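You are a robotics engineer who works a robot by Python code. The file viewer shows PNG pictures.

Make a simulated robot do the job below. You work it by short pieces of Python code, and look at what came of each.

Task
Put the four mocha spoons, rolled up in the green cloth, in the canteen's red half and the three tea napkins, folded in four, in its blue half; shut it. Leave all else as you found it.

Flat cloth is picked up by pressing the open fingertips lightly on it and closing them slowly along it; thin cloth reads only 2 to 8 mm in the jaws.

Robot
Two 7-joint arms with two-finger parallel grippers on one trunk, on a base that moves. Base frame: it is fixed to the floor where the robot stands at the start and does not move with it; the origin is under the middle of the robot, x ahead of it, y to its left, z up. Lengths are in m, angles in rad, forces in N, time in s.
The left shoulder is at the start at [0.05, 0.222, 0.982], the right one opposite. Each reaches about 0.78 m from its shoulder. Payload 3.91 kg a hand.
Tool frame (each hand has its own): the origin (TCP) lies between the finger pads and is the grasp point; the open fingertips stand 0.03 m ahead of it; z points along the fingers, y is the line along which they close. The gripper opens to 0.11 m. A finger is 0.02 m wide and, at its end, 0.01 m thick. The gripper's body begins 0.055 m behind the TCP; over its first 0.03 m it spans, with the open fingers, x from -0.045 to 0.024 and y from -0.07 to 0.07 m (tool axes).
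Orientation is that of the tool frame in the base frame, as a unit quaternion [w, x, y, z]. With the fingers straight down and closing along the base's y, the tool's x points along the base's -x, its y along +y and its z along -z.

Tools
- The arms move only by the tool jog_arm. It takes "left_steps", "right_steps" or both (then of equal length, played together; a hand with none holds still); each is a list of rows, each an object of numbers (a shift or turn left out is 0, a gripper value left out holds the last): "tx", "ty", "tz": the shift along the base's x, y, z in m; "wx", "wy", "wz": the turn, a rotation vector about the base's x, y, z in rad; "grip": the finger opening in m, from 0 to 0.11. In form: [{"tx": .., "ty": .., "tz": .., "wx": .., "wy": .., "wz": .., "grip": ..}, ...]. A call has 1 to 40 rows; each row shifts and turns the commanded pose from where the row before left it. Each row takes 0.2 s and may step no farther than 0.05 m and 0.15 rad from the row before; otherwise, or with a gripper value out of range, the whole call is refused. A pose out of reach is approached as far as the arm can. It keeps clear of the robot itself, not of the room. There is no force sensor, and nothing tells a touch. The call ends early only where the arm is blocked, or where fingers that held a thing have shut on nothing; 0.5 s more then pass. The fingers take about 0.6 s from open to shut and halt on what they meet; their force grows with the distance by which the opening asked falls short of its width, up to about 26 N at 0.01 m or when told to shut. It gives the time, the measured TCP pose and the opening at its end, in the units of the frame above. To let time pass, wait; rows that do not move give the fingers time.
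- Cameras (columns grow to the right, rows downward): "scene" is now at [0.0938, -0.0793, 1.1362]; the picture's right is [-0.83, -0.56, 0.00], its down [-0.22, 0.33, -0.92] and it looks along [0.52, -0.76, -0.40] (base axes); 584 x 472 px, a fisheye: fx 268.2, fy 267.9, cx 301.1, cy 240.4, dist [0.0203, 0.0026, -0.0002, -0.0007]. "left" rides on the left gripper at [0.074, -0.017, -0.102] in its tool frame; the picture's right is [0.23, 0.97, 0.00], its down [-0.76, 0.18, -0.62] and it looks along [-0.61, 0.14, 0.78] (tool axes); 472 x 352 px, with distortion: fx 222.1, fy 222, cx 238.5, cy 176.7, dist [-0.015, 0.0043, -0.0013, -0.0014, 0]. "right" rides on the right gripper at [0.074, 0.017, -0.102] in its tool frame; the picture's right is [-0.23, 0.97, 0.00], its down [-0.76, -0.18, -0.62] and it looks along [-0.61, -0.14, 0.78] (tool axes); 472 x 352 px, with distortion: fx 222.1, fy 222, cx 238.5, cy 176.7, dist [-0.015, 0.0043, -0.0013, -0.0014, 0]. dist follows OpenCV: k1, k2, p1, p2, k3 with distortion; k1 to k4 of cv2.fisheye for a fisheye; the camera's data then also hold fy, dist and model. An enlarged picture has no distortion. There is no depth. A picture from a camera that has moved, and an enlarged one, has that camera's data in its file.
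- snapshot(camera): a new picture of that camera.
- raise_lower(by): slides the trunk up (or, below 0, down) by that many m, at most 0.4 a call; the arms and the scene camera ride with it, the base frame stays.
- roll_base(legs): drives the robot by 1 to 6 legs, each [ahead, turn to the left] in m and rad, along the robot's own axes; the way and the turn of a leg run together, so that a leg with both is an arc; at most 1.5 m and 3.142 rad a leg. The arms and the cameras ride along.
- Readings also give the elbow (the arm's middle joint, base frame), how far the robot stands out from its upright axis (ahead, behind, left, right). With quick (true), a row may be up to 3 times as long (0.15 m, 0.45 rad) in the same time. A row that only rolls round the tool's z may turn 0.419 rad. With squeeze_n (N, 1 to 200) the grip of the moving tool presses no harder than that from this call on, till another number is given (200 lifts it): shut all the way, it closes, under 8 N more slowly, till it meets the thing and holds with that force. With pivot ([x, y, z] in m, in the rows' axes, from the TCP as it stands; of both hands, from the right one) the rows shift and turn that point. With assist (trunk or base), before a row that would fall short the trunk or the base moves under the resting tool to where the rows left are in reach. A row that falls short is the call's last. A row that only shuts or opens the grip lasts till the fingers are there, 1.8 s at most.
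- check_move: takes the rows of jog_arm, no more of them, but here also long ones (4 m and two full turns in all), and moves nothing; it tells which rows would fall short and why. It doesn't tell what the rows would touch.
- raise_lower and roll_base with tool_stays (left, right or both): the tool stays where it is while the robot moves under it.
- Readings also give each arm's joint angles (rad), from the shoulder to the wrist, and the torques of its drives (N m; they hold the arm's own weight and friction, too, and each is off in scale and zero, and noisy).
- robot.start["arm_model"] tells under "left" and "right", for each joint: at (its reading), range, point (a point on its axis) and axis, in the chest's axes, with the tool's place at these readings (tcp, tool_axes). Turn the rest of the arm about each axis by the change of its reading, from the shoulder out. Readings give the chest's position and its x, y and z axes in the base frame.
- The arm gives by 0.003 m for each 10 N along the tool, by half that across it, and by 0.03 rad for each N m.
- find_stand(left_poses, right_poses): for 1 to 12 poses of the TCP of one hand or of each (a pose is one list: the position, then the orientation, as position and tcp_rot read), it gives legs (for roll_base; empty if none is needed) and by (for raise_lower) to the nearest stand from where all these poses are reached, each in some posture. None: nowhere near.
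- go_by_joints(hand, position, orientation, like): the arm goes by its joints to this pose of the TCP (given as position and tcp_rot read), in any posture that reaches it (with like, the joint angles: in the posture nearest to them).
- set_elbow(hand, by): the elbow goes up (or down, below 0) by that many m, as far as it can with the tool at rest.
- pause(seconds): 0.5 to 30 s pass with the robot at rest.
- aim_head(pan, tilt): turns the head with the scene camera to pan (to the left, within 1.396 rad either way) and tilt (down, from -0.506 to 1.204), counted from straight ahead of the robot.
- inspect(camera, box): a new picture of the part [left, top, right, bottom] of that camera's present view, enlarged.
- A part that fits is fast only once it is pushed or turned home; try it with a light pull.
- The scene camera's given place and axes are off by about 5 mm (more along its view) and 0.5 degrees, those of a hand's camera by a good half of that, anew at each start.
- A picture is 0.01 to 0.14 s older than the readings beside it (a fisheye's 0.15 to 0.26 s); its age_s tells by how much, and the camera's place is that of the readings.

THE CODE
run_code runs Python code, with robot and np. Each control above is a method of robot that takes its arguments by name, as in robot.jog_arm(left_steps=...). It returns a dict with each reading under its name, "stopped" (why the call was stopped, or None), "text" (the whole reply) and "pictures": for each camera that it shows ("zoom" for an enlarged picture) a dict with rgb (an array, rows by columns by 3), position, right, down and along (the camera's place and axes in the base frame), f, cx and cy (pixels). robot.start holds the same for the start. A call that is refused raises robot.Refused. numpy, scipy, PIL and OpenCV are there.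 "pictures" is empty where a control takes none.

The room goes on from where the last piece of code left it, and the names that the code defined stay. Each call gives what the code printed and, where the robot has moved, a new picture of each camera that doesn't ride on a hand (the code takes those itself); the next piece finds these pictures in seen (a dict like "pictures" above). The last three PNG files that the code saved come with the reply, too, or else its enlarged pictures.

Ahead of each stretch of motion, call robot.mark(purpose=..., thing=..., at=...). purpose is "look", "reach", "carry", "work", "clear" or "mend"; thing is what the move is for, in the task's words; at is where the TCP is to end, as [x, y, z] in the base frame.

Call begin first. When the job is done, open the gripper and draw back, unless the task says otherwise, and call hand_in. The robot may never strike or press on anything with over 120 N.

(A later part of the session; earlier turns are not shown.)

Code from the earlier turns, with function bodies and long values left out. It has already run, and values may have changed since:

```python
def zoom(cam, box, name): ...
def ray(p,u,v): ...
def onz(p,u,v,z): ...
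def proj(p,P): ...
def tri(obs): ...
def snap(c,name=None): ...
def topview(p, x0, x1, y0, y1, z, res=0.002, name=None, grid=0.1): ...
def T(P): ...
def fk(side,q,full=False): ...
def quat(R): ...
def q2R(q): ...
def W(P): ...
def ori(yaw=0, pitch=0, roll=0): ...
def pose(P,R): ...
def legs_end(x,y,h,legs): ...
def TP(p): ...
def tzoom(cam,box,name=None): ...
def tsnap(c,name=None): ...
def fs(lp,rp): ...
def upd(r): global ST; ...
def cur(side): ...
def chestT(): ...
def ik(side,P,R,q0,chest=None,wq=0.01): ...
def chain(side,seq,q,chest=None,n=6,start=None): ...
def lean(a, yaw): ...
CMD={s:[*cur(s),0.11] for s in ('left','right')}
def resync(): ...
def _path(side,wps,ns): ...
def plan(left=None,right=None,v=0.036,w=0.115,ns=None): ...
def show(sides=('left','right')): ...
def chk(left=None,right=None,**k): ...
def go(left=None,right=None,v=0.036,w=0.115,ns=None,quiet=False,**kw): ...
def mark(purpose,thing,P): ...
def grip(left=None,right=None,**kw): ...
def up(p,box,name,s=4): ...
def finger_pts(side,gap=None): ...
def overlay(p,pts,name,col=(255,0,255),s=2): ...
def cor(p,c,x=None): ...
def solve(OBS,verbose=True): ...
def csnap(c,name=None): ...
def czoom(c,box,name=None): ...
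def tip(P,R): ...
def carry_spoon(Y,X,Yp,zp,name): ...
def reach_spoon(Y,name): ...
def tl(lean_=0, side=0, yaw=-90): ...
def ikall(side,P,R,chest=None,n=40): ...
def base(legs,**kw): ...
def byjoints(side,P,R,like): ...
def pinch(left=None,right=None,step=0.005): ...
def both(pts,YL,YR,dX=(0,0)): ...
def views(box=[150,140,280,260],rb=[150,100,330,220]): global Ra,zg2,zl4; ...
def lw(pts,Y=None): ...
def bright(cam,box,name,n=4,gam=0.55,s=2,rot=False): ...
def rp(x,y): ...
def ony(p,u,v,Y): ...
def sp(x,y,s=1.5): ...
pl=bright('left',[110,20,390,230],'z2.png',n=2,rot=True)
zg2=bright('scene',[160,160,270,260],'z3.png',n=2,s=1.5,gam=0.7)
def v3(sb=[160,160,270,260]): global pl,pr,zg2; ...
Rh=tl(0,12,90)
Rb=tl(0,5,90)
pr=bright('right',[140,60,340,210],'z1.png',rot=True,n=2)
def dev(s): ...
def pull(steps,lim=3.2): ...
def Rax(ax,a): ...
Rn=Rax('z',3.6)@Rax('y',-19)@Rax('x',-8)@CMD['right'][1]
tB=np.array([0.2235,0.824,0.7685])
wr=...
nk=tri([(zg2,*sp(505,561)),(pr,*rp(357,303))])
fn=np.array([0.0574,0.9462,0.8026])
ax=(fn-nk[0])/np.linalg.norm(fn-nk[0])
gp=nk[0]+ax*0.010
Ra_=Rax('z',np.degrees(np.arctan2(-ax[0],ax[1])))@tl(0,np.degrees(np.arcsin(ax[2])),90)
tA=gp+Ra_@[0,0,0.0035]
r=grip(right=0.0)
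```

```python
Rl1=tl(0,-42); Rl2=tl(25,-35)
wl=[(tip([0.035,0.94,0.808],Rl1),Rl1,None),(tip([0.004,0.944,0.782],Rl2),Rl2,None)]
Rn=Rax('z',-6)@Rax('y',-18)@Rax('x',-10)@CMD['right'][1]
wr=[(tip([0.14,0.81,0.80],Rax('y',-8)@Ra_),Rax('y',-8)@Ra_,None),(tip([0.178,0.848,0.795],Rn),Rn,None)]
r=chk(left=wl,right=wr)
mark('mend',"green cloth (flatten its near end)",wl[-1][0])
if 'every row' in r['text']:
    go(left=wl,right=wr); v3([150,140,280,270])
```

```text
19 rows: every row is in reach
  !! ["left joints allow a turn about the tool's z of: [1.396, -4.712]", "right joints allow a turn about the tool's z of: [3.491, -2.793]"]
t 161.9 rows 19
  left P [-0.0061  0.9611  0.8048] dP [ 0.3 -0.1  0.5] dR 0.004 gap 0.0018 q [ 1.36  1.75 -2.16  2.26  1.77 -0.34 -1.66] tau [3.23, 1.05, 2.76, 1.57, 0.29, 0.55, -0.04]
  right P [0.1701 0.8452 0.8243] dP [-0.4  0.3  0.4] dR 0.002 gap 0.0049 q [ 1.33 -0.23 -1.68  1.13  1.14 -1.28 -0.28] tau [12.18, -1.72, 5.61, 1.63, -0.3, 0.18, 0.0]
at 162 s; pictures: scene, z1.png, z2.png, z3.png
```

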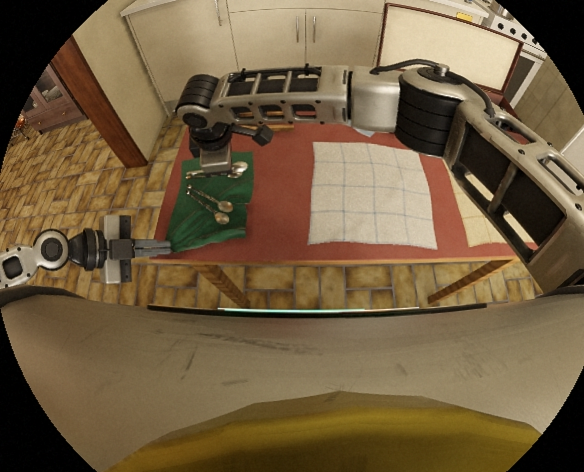

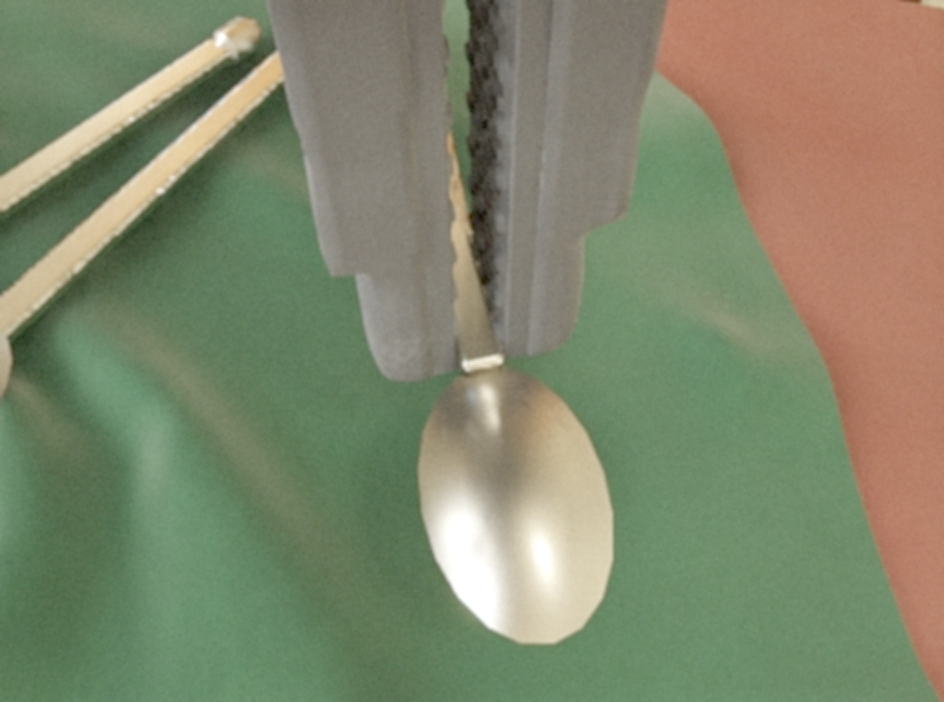

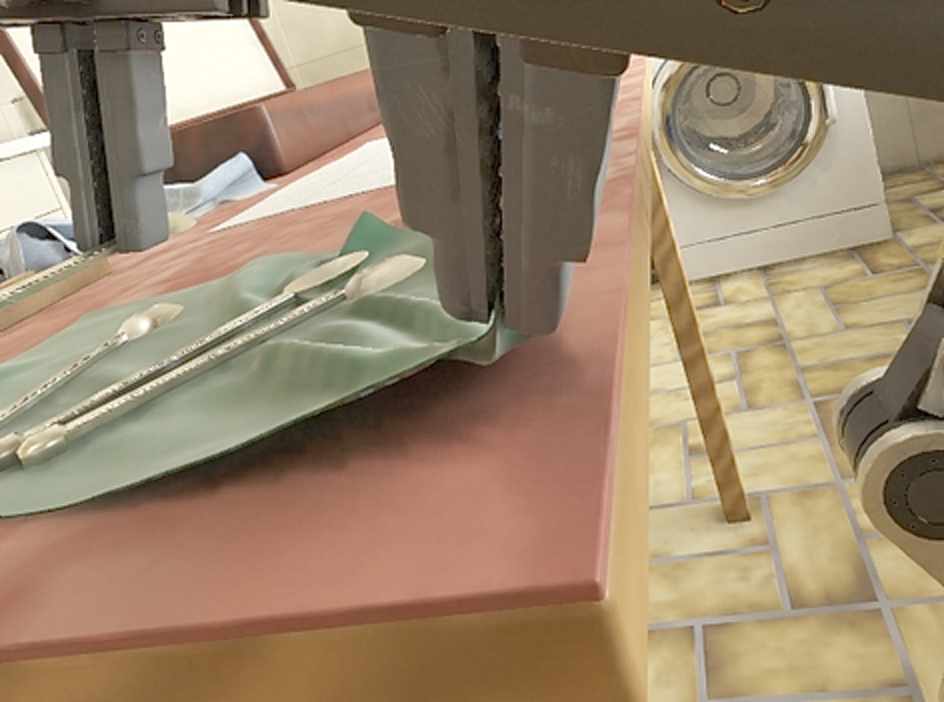

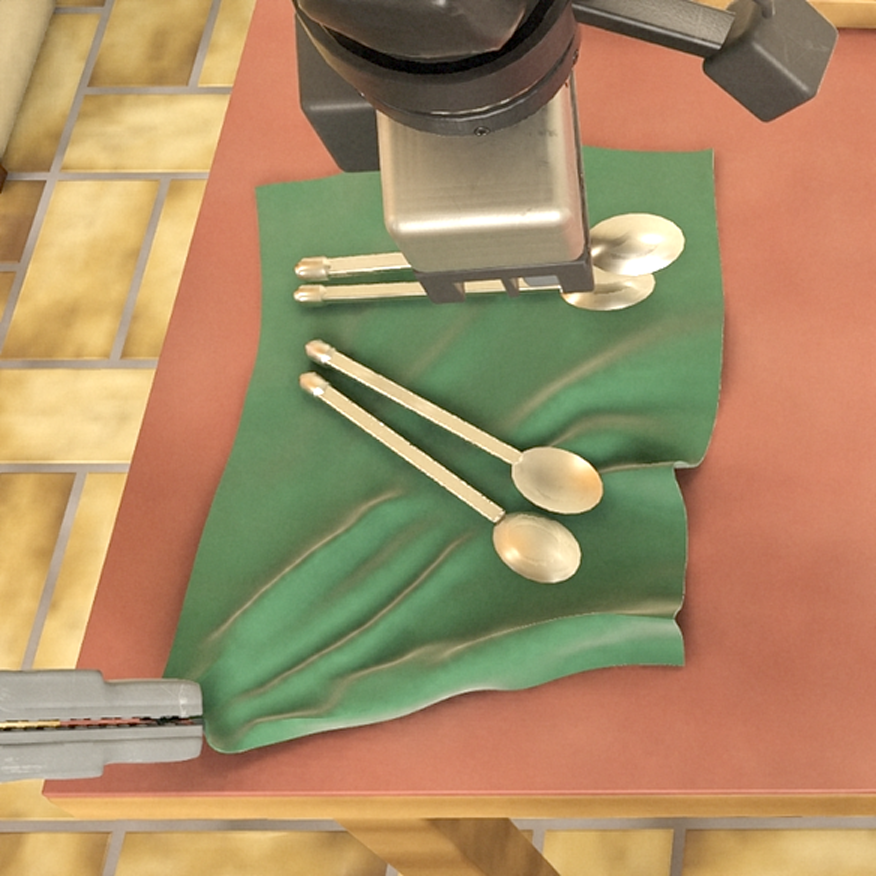

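```python
print('far edge',[onz(zg2,*sp(*uv),0.7615)[:2] for uv in [(256,186),(380,171),(590,149),(713,150)]])
print('sides',[onz(zg2,*sp(*uv),0.7615)[:2] for uv in [(261,295),(722,290)]])
print('B',onz(zg2,*sp(295,294),0.766),onz(zg2,*sp(655,288),0.766))
for n,f_,k_,b_ in [('L1',(308,344),(517,459),(601,500)),('L2',(303,377),(500,517),(576,570))]: print(n,[onz(zg2,*sp(*uv),0.767) for uv in (f_,k_,b_)])
print('L2 neck',tri([(zg2,*sp(500,517)),(pl,*rp(343,295))]),'L1 neck',tri([(zg2,*sp(517,459)),(pl,*rp(290,293))]),'L2 fin',tri([(zg2,*sp(312,384)),(pl,*rp(40,445))]))
P,R,_=CMD['right']; t=P+R@[0,0,0.0265]; d=-R[:,0]; print('A',t+d*0.086,t-d*0.043,d)
```

```text
far edge [array([0.237 , 0.9802]), array([0.2444, 0.9332]), array([0.2556, 0.8526]), array([0.2551, 0.8042])]
sides [array([0.1847, 0.9676]), array([0.1871, 0.7954])]
B [0.1816 0.9524 0.766 ] [0.1844 0.8193 0.766 ]
L1 [array([0.1584, 0.9427, 0.767 ]), array([0.1096, 0.8602, 0.767 ]), array([0.093, 0.829, 0.767])]
L2 [array([0.144 , 0.9418, 0.767 ]), array([0.0863, 0.863 , 0.767 ]), array([0.0657, 0.8345, 0.767 ])]
L2 neck (array([0.0877, 0.8641, 0.763 ]), [0.0008, 0.0008]) L1 neck (array([0.1091, 0.86  , 0.7666]), [0.0007, 0.0007]) L2 fin (array([0.1415, 0.9384, 0.7658]), [0.0003, 0.0003])
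A [0.1638 0.9324 0.8042] [0.1838 0.8052 0.7955] [-0.1545  0.9857  0.0673]
at 162 s; pictures: none, as the robot has not moved
```

```python
Rn2=Rax('z',-6.5)@CMD['right'][1]
tA=np.array([0.1965,0.861,0.776])
wr=[(tip(tA,Rn2),Rn2,None)]; wl=[(tip([0.002,0.945,0.776],Rl2),Rl2,None)]
r=chk(left=wl,right=wr,ns=[4])
assert 'every row' in r['text']
mark('mend',"mocha spoon (lay it on the green cloth anew)",wr[-1][0])
go(left=wl,right=wr,ns=[4]); grip(left=0.02,right=0.018)
# loose spoon 1
f1=np.array([0.1584,0.9427]); k1=np.array([0.1096,0.8602]); d1=(f1-k1)/np.linalg.norm(f1-k1)
g1=k1+d1*0.033; yaw1=np.degrees(np.arctan2(-d1[0],d1[1])); print(g1,yaw1)
RL1=ori(-90+yaw1)
Rr=tl(0,35,90)
wl=[(tip([-0.002,0.96,0.80],Rl2),Rl2,0.022),(tip([0.06,0.93,0.815],ori(-100,15)),ori(-100,15),0.02),(tip([g1[0],g1[1],0.795],RL1),RL1,0.018)]
wr=[(tip(tA+[-0.008,-0.004,0.028],Rn2),Rn2,0.024),([0.17,0.73,0.845],tl(5,25,90),0.05),([0.15,0.68,0.83],Rr,0.07)]
r=chk(left=wl,right=wr,ns=[3,None,None])
assert 'every row' in r['text']
mark('mend',"third mocha spoon",tip([g1[0],g1[1],0.763],RL1))
go(left=wl,right=wr,ns=[3,None,None]); v3([150,140,280,270])
```

```text
4 rows: every row is in reach
  !! ["left joints allow a turn about the tool's z of: [1.396, -4.712]", "right joints allow a turn about the tool's z of: [3.316, -2.793]"]
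t 163.3 rows 4
  left P [-0.008   0.962   0.7988] dP [ 0.4 -0.3  0.5] dR 0.004 gap 0.0018 q [ 1.36  1.74 -2.18  2.25  1.78 -0.32 -1.69] tau [3.16, 1.5, 2.71, 1.81, 0.12, 0.39, 0.06]
  right P [0.1883 0.8592 0.8054] dP [-0.5  0.5  0.5] dR 0.006 gap 0.0049 q [ 1.28 -0.34 -1.68  0.9   1.12 -1.25 -0.27] tau [11.75, -2.56, 4.83, 1.17, -0.36, 0.28, -0.03]
  left P [-0.0086  0.962   0.7988] dP [-0.3 -0.2  0.5] dR 0.004 gap 0.0196 q [ 1.35  1.74 -2.18  2.25  1.78 -0.32 -1.69] tau [4.18, 1.16, 2.73, 1.42, 0.23, 0.41, 0.03]
  right P [0.1889 0.859  0.8053] dP [0.2 0.3 0.4] dR 0.005 gap 0.0178 q [ 1.28 -0.35 -1.68  0.89  1.13 -1.25 -0.28] tau [11.67, -3.38, 4.77, 1.47, -0.26, 0.18, 0.01]
[0.1264 0.8886] -30.60495780791295
13 rows: every row is in reach
  !! ["left joints allow a turn about the tool's z of: [1.92, -4.014]", "right joints allow a turn about the tool's z of: [3.491, -2.443]"]
t 167.1 rows 13
  left P [0.1262 0.8881 0.8257] dP [-0.2 -0.5  0.7] dR 0.003 gap 0.0196 q [ 1.5   0.87 -1.85  1.93  1.41 -1.28 -1.02] tau [15.07, 0.42, 3.82, 0.46, -0.05, 0.01, 0.06]
  right P [0.1499 0.6801 0.8307] dP [-0.1  0.1  0.7] dR 0.002 gap 0.07 q [ 1.12  0.56 -1.43  1.71  1.48 -0.98 -0.54] tau [11.71, -0.36, 6.15, 2.34, 0.17, 0.44, 0.04]
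at 167 s; pictures: scene, z1.png, z2.png, z3.png
```

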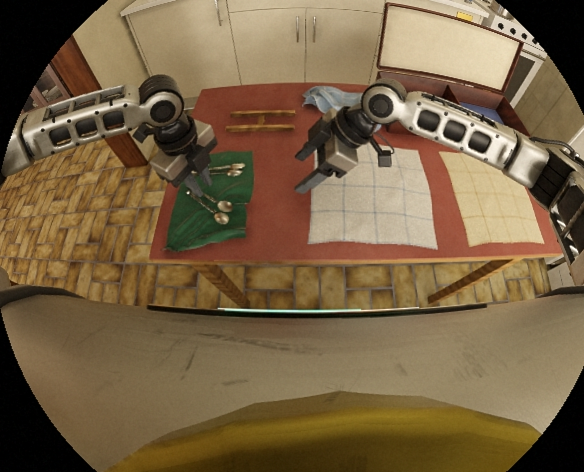

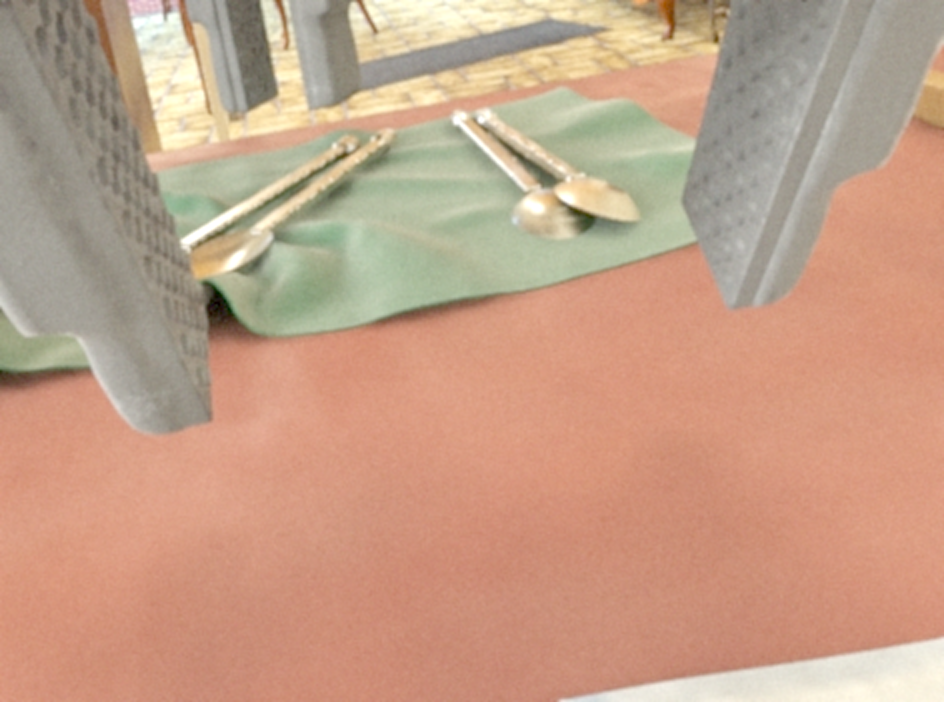

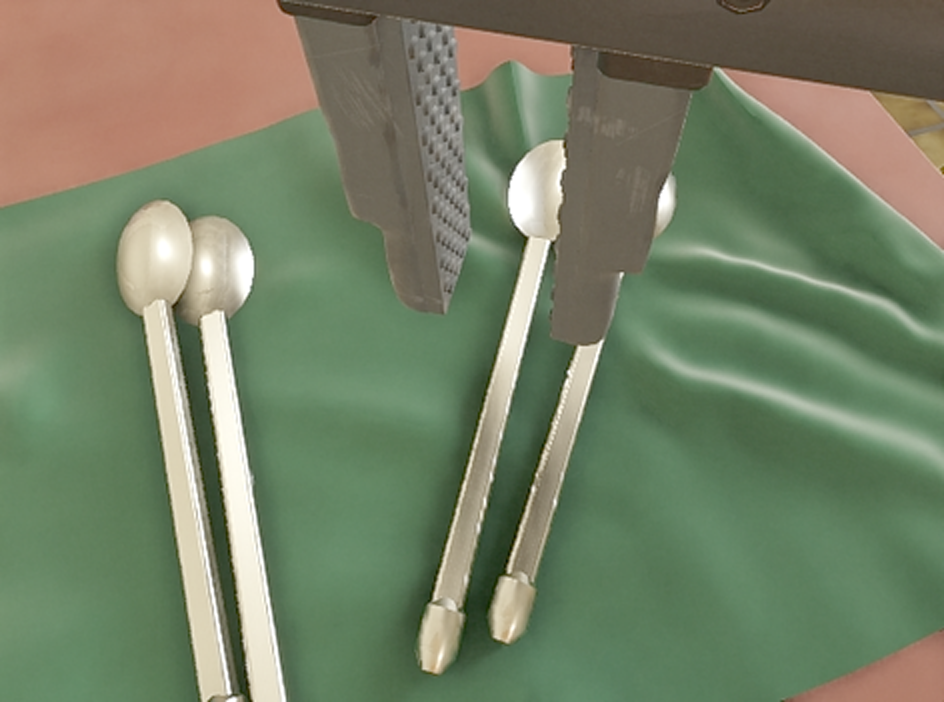

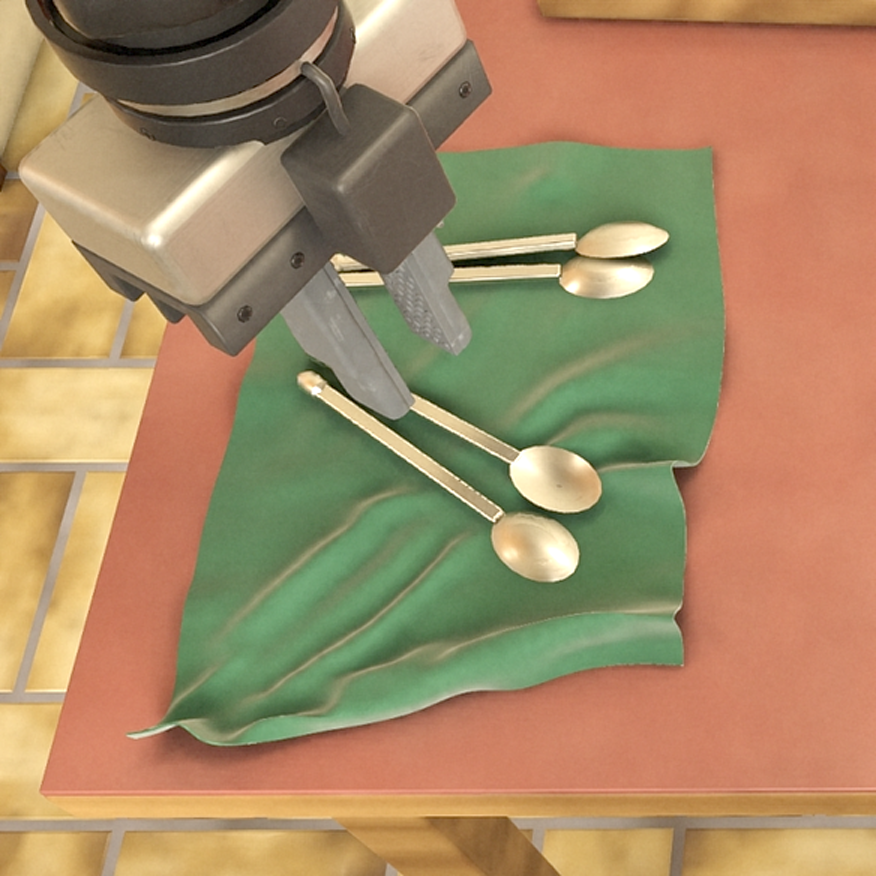

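```python
H={}
for n,a,b,sa in [('L1',(540,240),(448,603),(517,459)),('L2',(589,347),(519,577),None),('A',(155,303),(215,695),(576,242)),('B',(213,312),(265,695),(560,271))]:
    H[n]=(onz(pl,*rp(*a),0.768),onz(pl,*rp(*b),0.768)); print(n,H[n], tri([(pl,*rp(*a)),(zg2,*sp(*sa))]) if sa else '')
k1,f1=H['L1']; d1=(f1-k1)/np.linalg.norm(f1-k1); g1=k1+d1*0.018; yaw1=np.degrees(np.arctan2(-d1[0],d1[1])); RL1=ori(-90+yaw1)
k2,f2=H['L2']; d2=(f2-k2)/np.linalg.norm(f2-k2); print(g1,yaw1,'dist to L2',np.cross(d2,g1-k2)[2])
off=np.array([d1[1],-d1[0],0])*0.0008
t1=np.r_[g1[:2],0.7632]+off
go(left=[(tip(t1+[0,0,0.014],RL1),RL1,0.013),(tip(t1,RL1),RL1,0.013)],ns=[3,3])
pl=bright('left',[160,60,340,195],'z2.png',n=2,rot=True)
```

```text
L1 (array([0.1103, 0.8612, 0.768 ]), array([0.1531, 0.9334, 0.768 ])) (array([0.1097, 0.8601, 0.7659]), [0.0002, 0.0002])
L2 (array([0.1091, 0.8928, 0.768 ]), array([0.1391, 0.9332, 0.768 ])) 
A (array([0.2049, 0.8509, 0.768 ]), array([0.1957, 0.9349, 0.768 ])) (array([0.2048, 0.8504, 0.7667]), [0.0005, 0.0005])
B (array([0.1917, 0.8575, 0.768 ]), array([0.1873, 0.9375, 0.768 ])) (array([0.1924, 0.8555, 0.7647]), [0.0001, 0.0001])
[0.1195 0.8767 0.768 ] -30.67045489943029 dist to L2 -0.017948627358219955
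  !! ["left joints allow a turn about the tool's z of: [1.92, -4.014]"]
t 168.5 rows 6
  left P [0.1199 0.8756 0.795 ] dP [-0.3 -0.7  1.8] dR 0.004 gap 0.0126 q [ 1.44  0.83 -1.87  1.91  1.34 -1.23 -0.97] tau [13.06, -0.2, 2.91, 0.41, -0.13, 0.14, 0.11]
at 169 s; pictures: scene, z2.png
```

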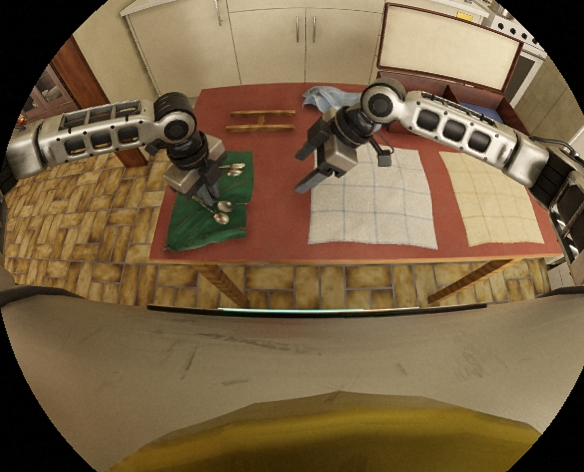

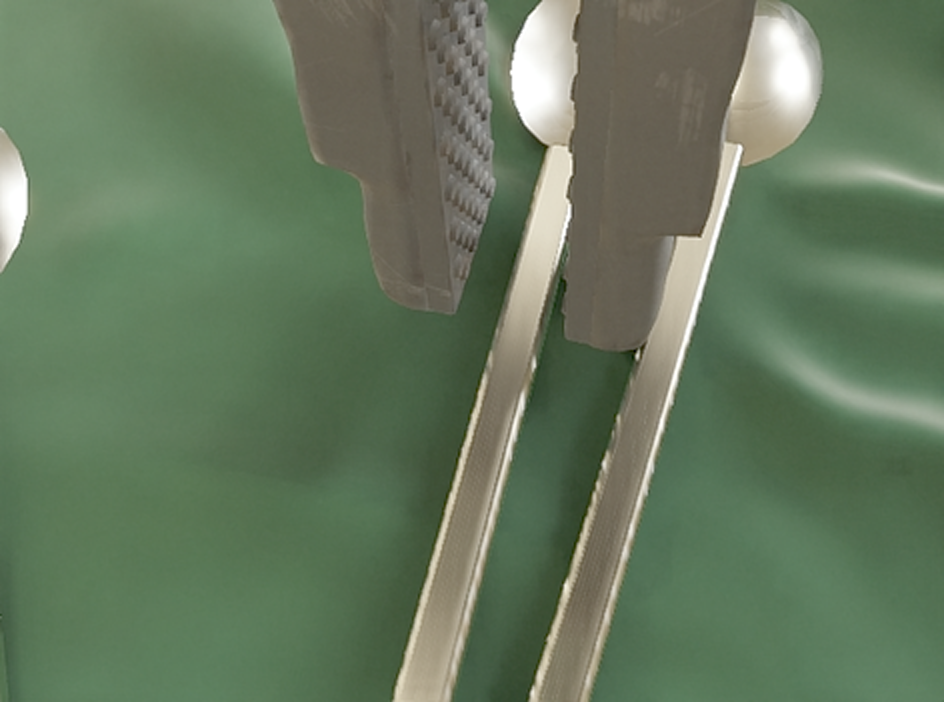

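```python
go(left=[(tip(t1+[0.0008,0.0005,-0.0005],RL1),RL1,0.0)],ns=[2]); r=grip(left=0.0)
assert 0.003<r['left_finger_gap']<0.008
Rpl=ori(-90+4.5)
tp=np.array([0.196,0.8745,0.7745])
wl=[(tip(t1+[0.004,0,0.022],RL1),RL1,None),(tip(tp+[-0.012,0,0.02],ori(-90+0)),ori(-90+0),None),(tip(tp,Rpl),Rpl,None)]
mark('mend',"third mocha spoon (lay it on the others)",wl[-1][0])
go(left=wl,ns=[3,None,3]); v3([150,140,280,270])
```

```text
!! ["left joints allow a turn about the tool's z of: [2.094, -4.014]"]
t 169.4 rows 2
  left P [0.1208 0.8759 0.7934] dP [-0.2 -0.9  0.7] dR 0.006 gap 0.0049 q [ 1.43  0.82 -1.87  1.9   1.34 -1.23 -0.97] tau [16.12, 0.28, 3.8, 0.16, 0.02, -0.11, -0.01]
  left P [0.1209 0.8759 0.7935] dP [-0.1 -1.   0.8] dR 0.006 gap 0.0049 q [ 1.43  0.82 -1.87  1.9   1.34 -1.23 -0.97] tau [15.55, 0.9, 3.89, 0.52, -0.11, 0.03, 0.03]
  !! ["left joints allow a turn about the tool's z of: [2.443, -3.491]"]
t 172.4 rows 12
  left P [0.196  0.8742 0.8049] dP [-0.  -0.3  0.4] dR 0.002 gap 0.0049 q [ 1.43  0.69 -1.79  1.58  1.45 -1.27 -0.57] tau [17.86, 0.68, 3.7, -0.32, -0.04, -0.08, 0.08]
at 172 s; pictures: scene, z1.png, z2.png, z3.png
```

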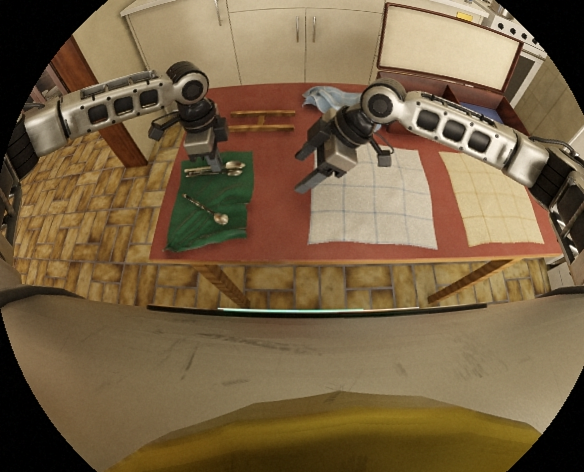

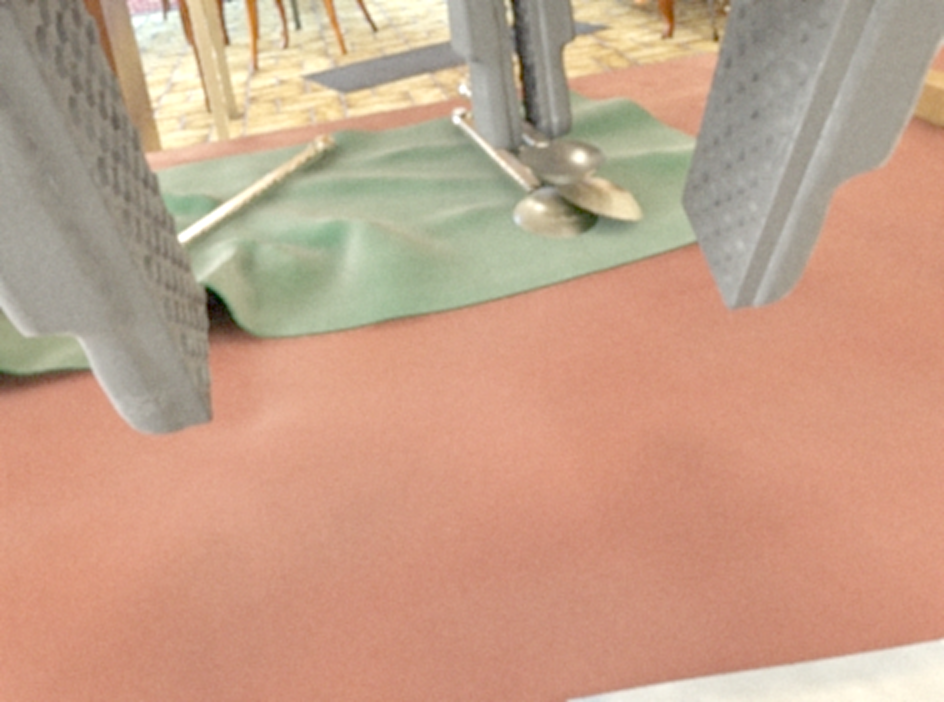

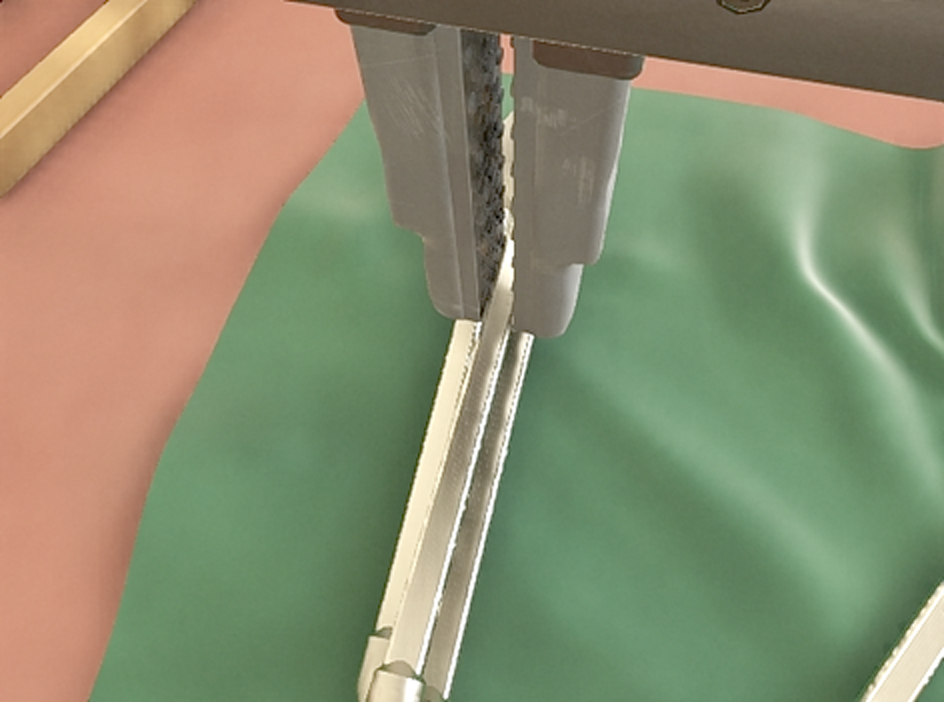

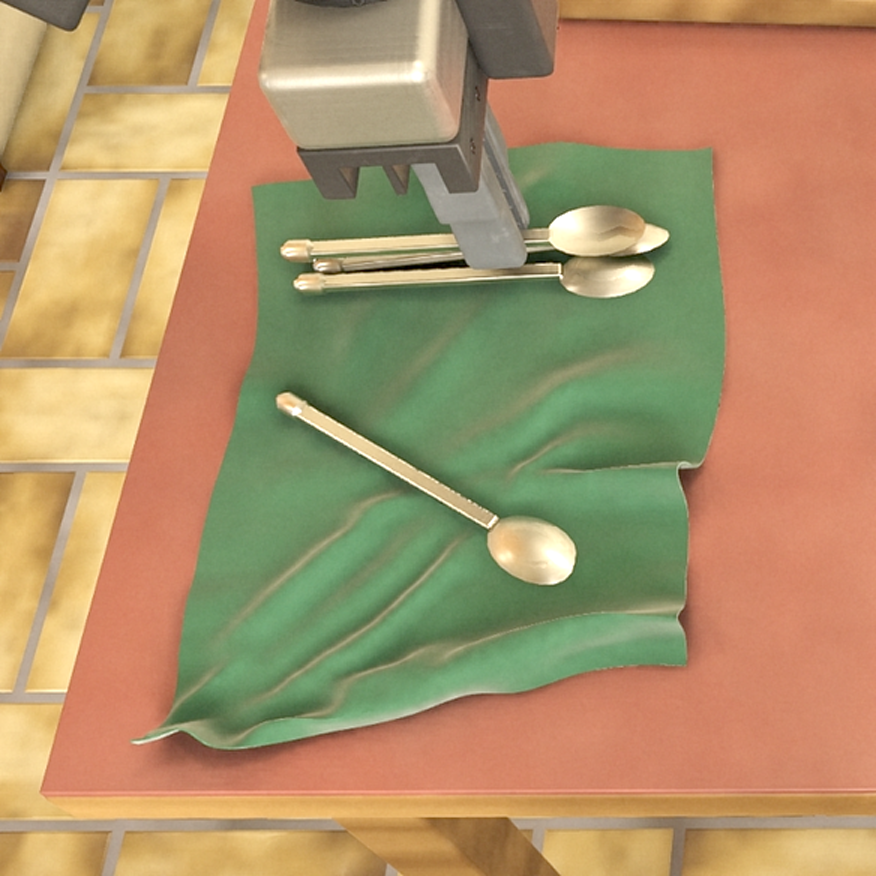

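```python
go(left=[(tip(tp+[-0.001,-0.003,-0.001],Rpl),Rpl,None)],ns=[1]); grip(left=0.018)
k2=onz(zg2,*sp(494,523),0.7655); f2=onz(zg2,*sp(300,408),0.7655); d2=(f2-k2)/np.linalg.norm(f2-k2); g2=k2+d2*0.028; yaw2=np.degrees(np.arctan2(-d2[0],d2[1])); RL2_=ori(-90+yaw2); print(g2,yaw2)
t2=np.r_[g2[:2],0.7632]
mark('mend',"fourth mocha spoon",tip(t2,RL2_))
go(left=[(tip(tp+[-0.004,-0.002,0.02],Rpl),Rpl,0.02),(tip(t2+[0.004,0,0.028],RL2_),RL2_,0.018),(tip(t2+[0,0,0.012],RL2_),RL2_,0.018)],ns=[2,None,2]); v3([150,140,280,270])
```

```text
!! ["left joints allow a turn about the tool's z of: [2.443, -3.491]"]
t 173.1 rows 1
  left P [0.1949 0.8713 0.8039] dP [-0.1 -0.2  0.4] dR 0.003 gap 0.0049 q [ 1.43  0.69 -1.79  1.59  1.45 -1.26 -0.56] tau [17.86, 0.43, 3.79, -0.19, 0.06, -0.13, 0.01]
  left P [0.1949 0.8713 0.8039] dP [-0.1 -0.2  0.4] dR 0.003 gap 0.0178 q [ 1.43  0.69 -1.79  1.59  1.45 -1.26 -0.56] tau [18.34, 0.33, 3.89, 0.29, -0.02, -0.1, -0.02]
[0.099  0.8887 0.7655] -31.785156133521486
  !! ["left joints allow a turn about the tool's z of: [2.094, -4.014]"]
t 176.2 rows 11
  left P [0.0987 0.8884 0.8057] dP [-0.4 -0.3  0.5] dR 0.005 gap 0.0178 q [ 1.47  0.91 -1.89  2.02  1.33 -1.23 -0.96] tau [14.01, 0.59, 3.37, 0.39, -0.11, -0.01, 0.05]
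at 176 s; pictures: scene, z1.png, z2.png, z3.png
```

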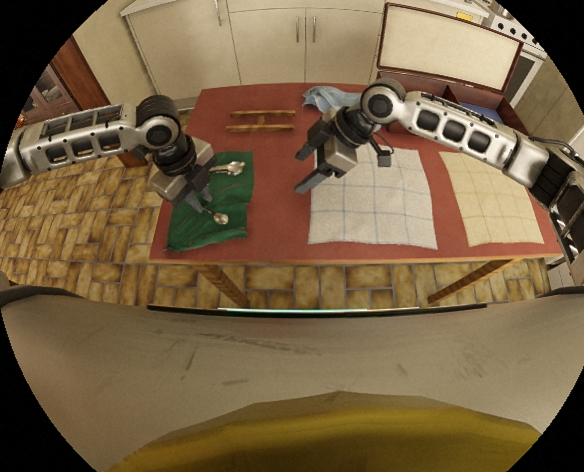

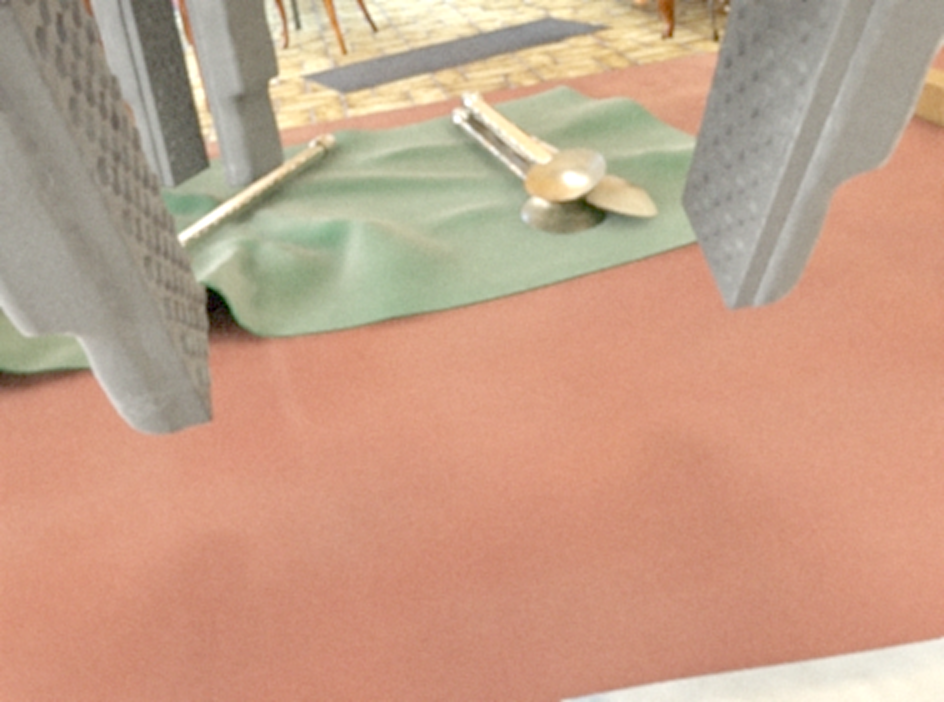

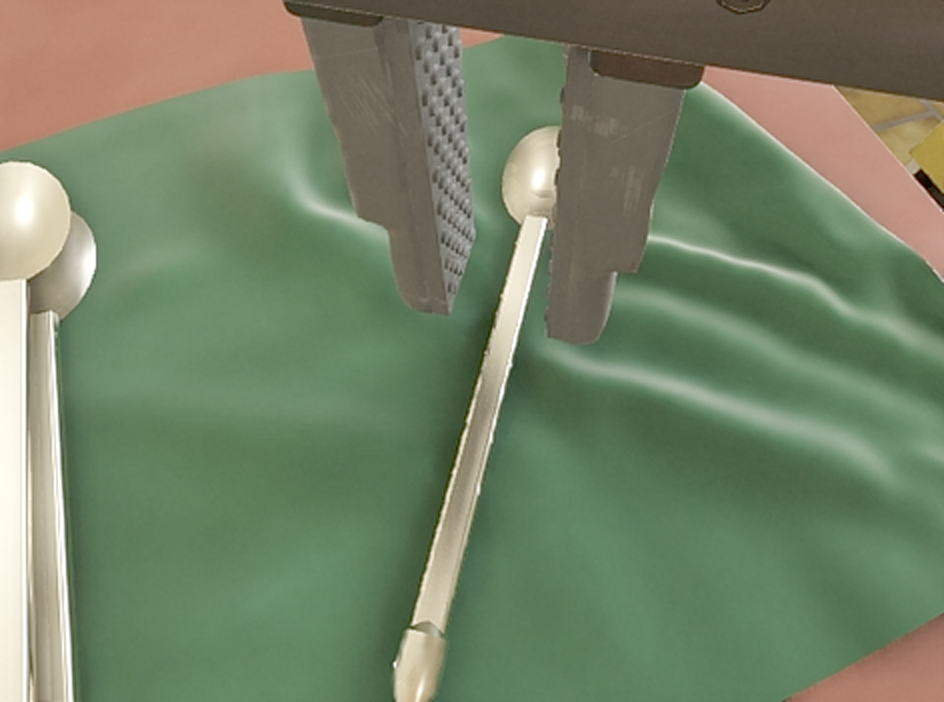

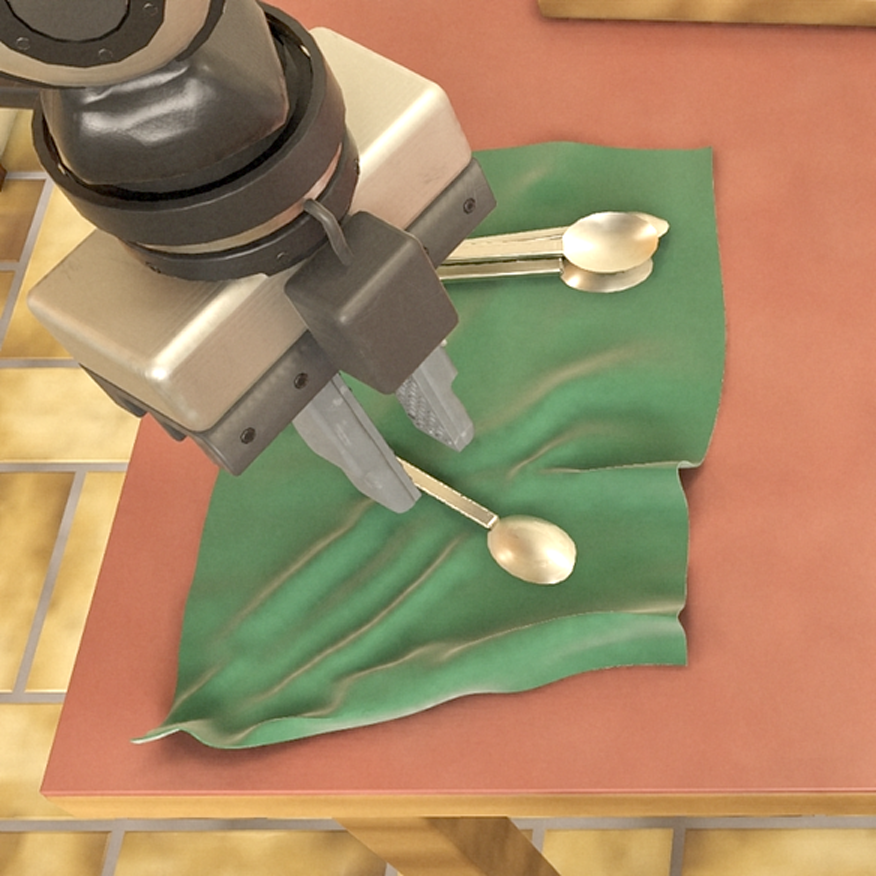

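```python
k2=onz(pl,*rp(538,217),0.7665); f2=onz(pl,*rp(430,622),0.7665); d2=(f2-k2)/np.linalg.norm(f2-k2); g2=k2+d2*0.028; print(g2,np.degrees(np.arctan2(-d2[0],d2[1])))
t2=np.r_[g2[:2],0.7632]
go(left=[(tip(t2,RL2_),RL2_,0.015)],ns=[2]); r=grip(left=0.0)
assert 0.003<r['left_finger_gap']<0.008
tp=np.array([0.1875,0.880,0.7765])
wl=[(tip(t2+[0.004,0,0.022],RL2_),RL2_,None),(tip(tp+[-0.012,0,0.018],ori(-90+0)),ori(-90+0),None),(tip(tp,Rpl),Rpl,None)]
mark('mend',"fourth mocha spoon (lay it on the others)",wl[-1][0])
go(left=wl,ns=[3,None,3]); v3([150,140,280,270])
```

```text
[0.1004 0.8907 0.7665] -32.00302368927848
  !! ["left joints allow a turn about the tool's z of: [2.094, -4.014]"]
t 177.1 rows 2
  left P [0.1003 0.8905 0.7935] dP [-0.1 -0.2  0.3] dR 0.005 gap 0.015 q [ 1.44  0.9  -1.9   1.99  1.31 -1.21 -0.97] tau [15.31, 0.24, 3.5, 0.96, 0.04, -0.21, 0.11]
  left P [0.1004 0.8903 0.7938] dP [ 0.  -0.3  0.6] dR 0.005 gap 0.0049 q [ 1.44  0.9  -1.9   1.99  1.31 -1.21 -0.97] tau [14.44, 0.31, 3.57, 0.31, 0.01, -0.09, 0.04]
  !! ["left joints allow a turn about the tool's z of: [2.443, -3.491]"]
t 180.5 rows 12
  left P [0.1876 0.8797 0.8066] dP [ 0.1 -0.3  0.1] dR 0.005 gap 0.0049 q [ 1.44  0.72 -1.8   1.62  1.45 -1.26 -0.56] tau [18.08, 0.22, 3.85, -0.11, -0.09, 0.09, 0.12]
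at 181 s; pictures: scene, z1.png, z2.png, z3.png
```

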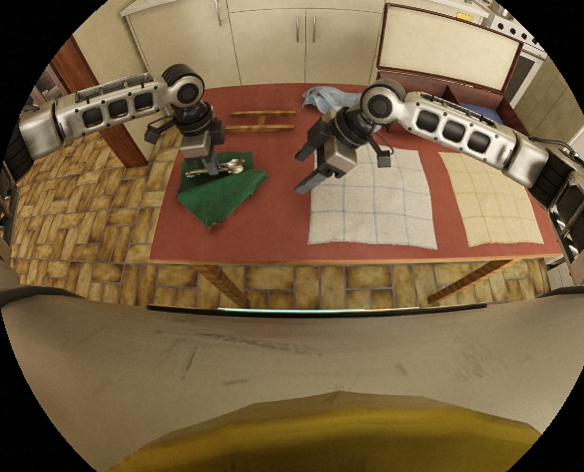

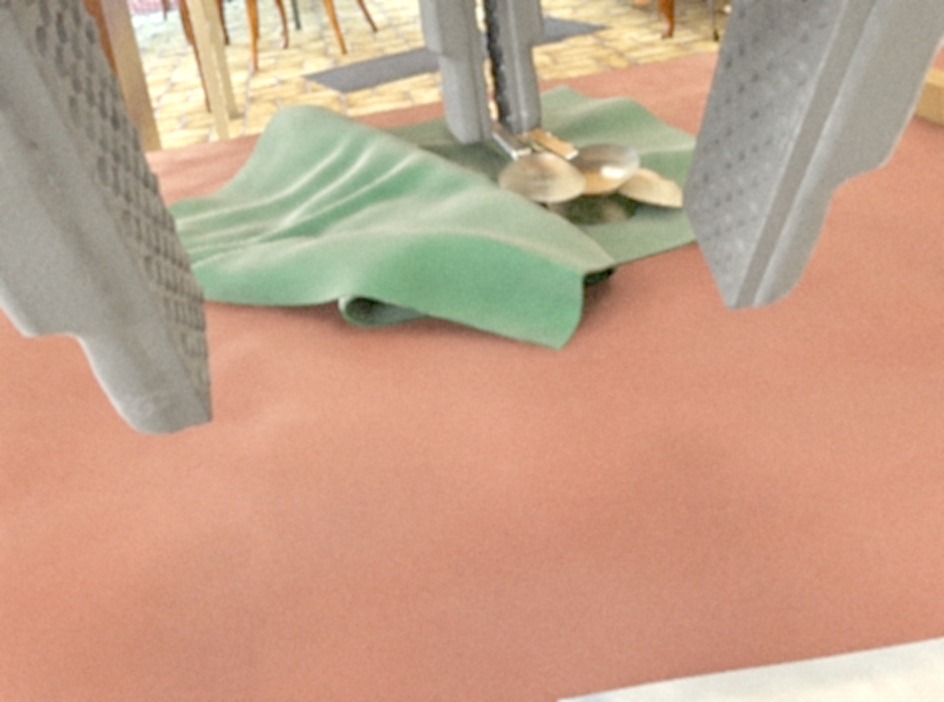

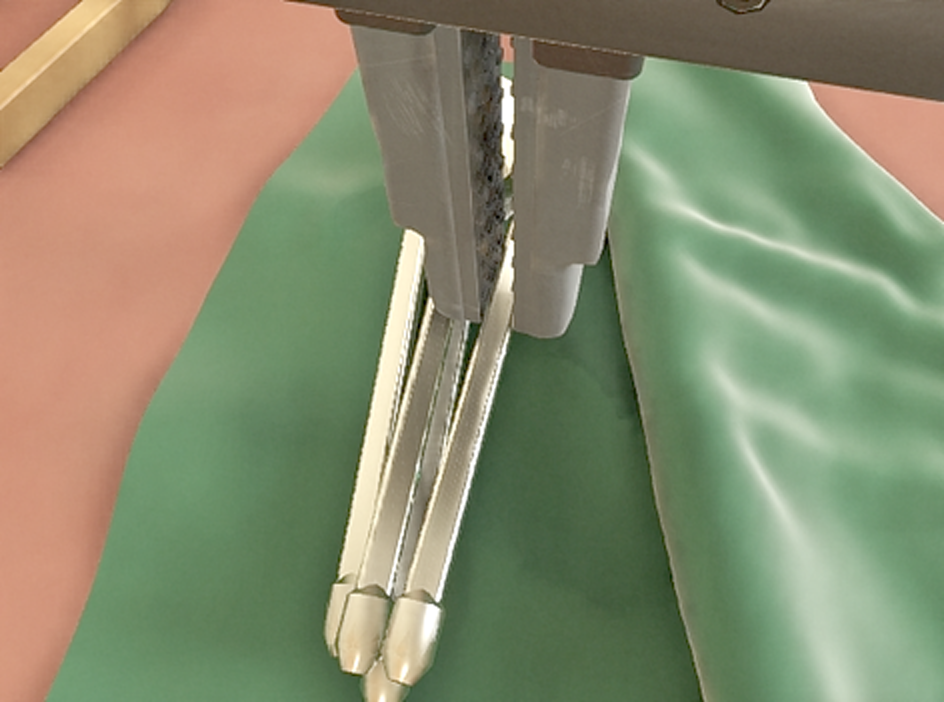

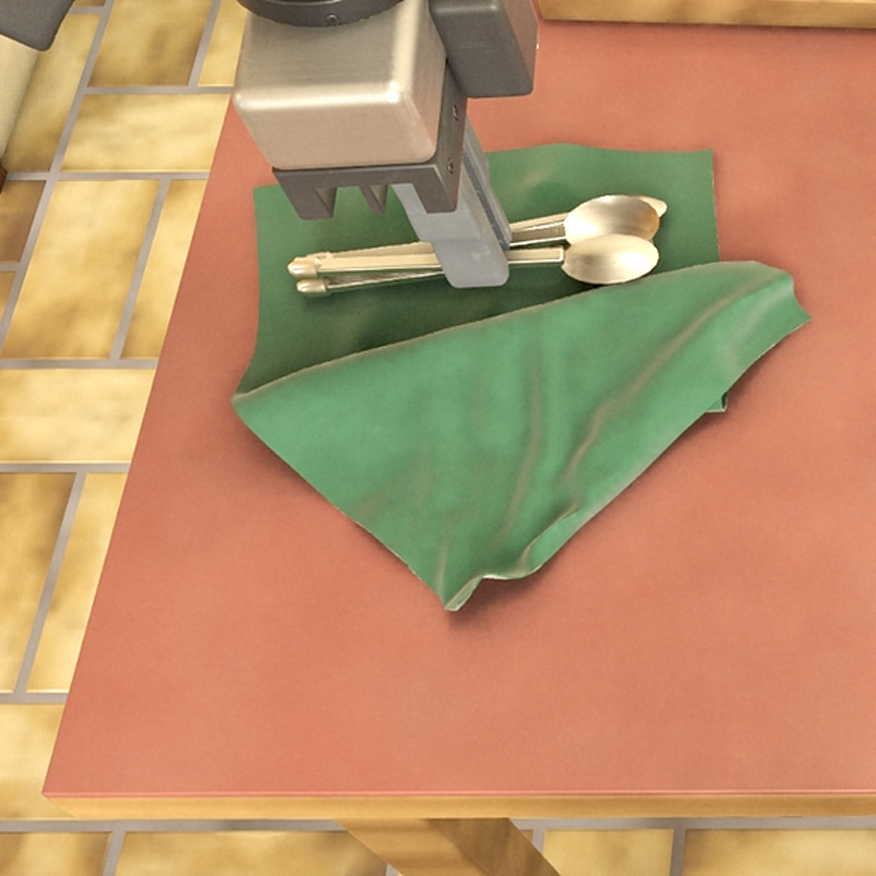

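```python
print('NR corner',tri([(zg2,*sp(811,318)),(pr,*rp(560,348))]),'bend',tri([(zg2,*sp(795,278)),(pr,*rp(583,274))]),'crest',tri([(zg2,*sp(760,262)),(pr,*rp(614,266))]),'under fold',tri([(zg2,*sp(722,410)),(pr,*rp(342,310))]))
print('NL',onz(zg2,*sp(452,610),0.77),onz(zg2,*sp(234,398),0.775))
go(left=[(tip(tp+[0.001,0,-0.002],Rpl),Rpl,None)],ns=[1]); grip(left=0.018)
pr=bright('right',[140,60,340,210],'z1.png',rot=True,n=2); zg2=bright('scene',[170,140,280,240],'z3.png',n=2,s=1.5,gam=0.7)
```

```text
NR corner (array([0.175 , 0.7616, 0.7615]), [0.0006, 0.0006]) bend (array([0.1828, 0.7663, 0.7752]), [0.001, 0.001]) crest (array([0.1943, 0.7806, 0.7693]), [0.0005, 0.0005]) under fold (array([0.1302, 0.7901, 0.7677]), [0.0005, 0.0005])
NL [0.049  0.8729 0.77  ] [0.1295 0.9599 0.775 ]
  !! ["left joints allow a turn about the tool's z of: [2.443, -3.491]"]
t 181.0 rows 1
  left P [0.1887 0.8796 0.8054] dP [ 0.2 -0.4  0.9] dR 0.002 gap 0.0049 q [ 1.44  0.72 -1.8   1.62  1.45 -1.26 -0.56] tau [17.57, 0.73, 3.44, 0.36, -0.06, -0.01, 0.05]
  left P [0.1884 0.8798 0.8051] dP [-0.1 -0.2  0.6] dR 0.002 gap 0.0178 q [ 1.44  0.72 -1.8   1.62  1.45 -1.26 -0.56] tau [18.41, 0.55, 3.93, -0.12, 0.06, -0.14, 0.05]
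at 182 s; pictures: scene, z1.png, z3.png
```

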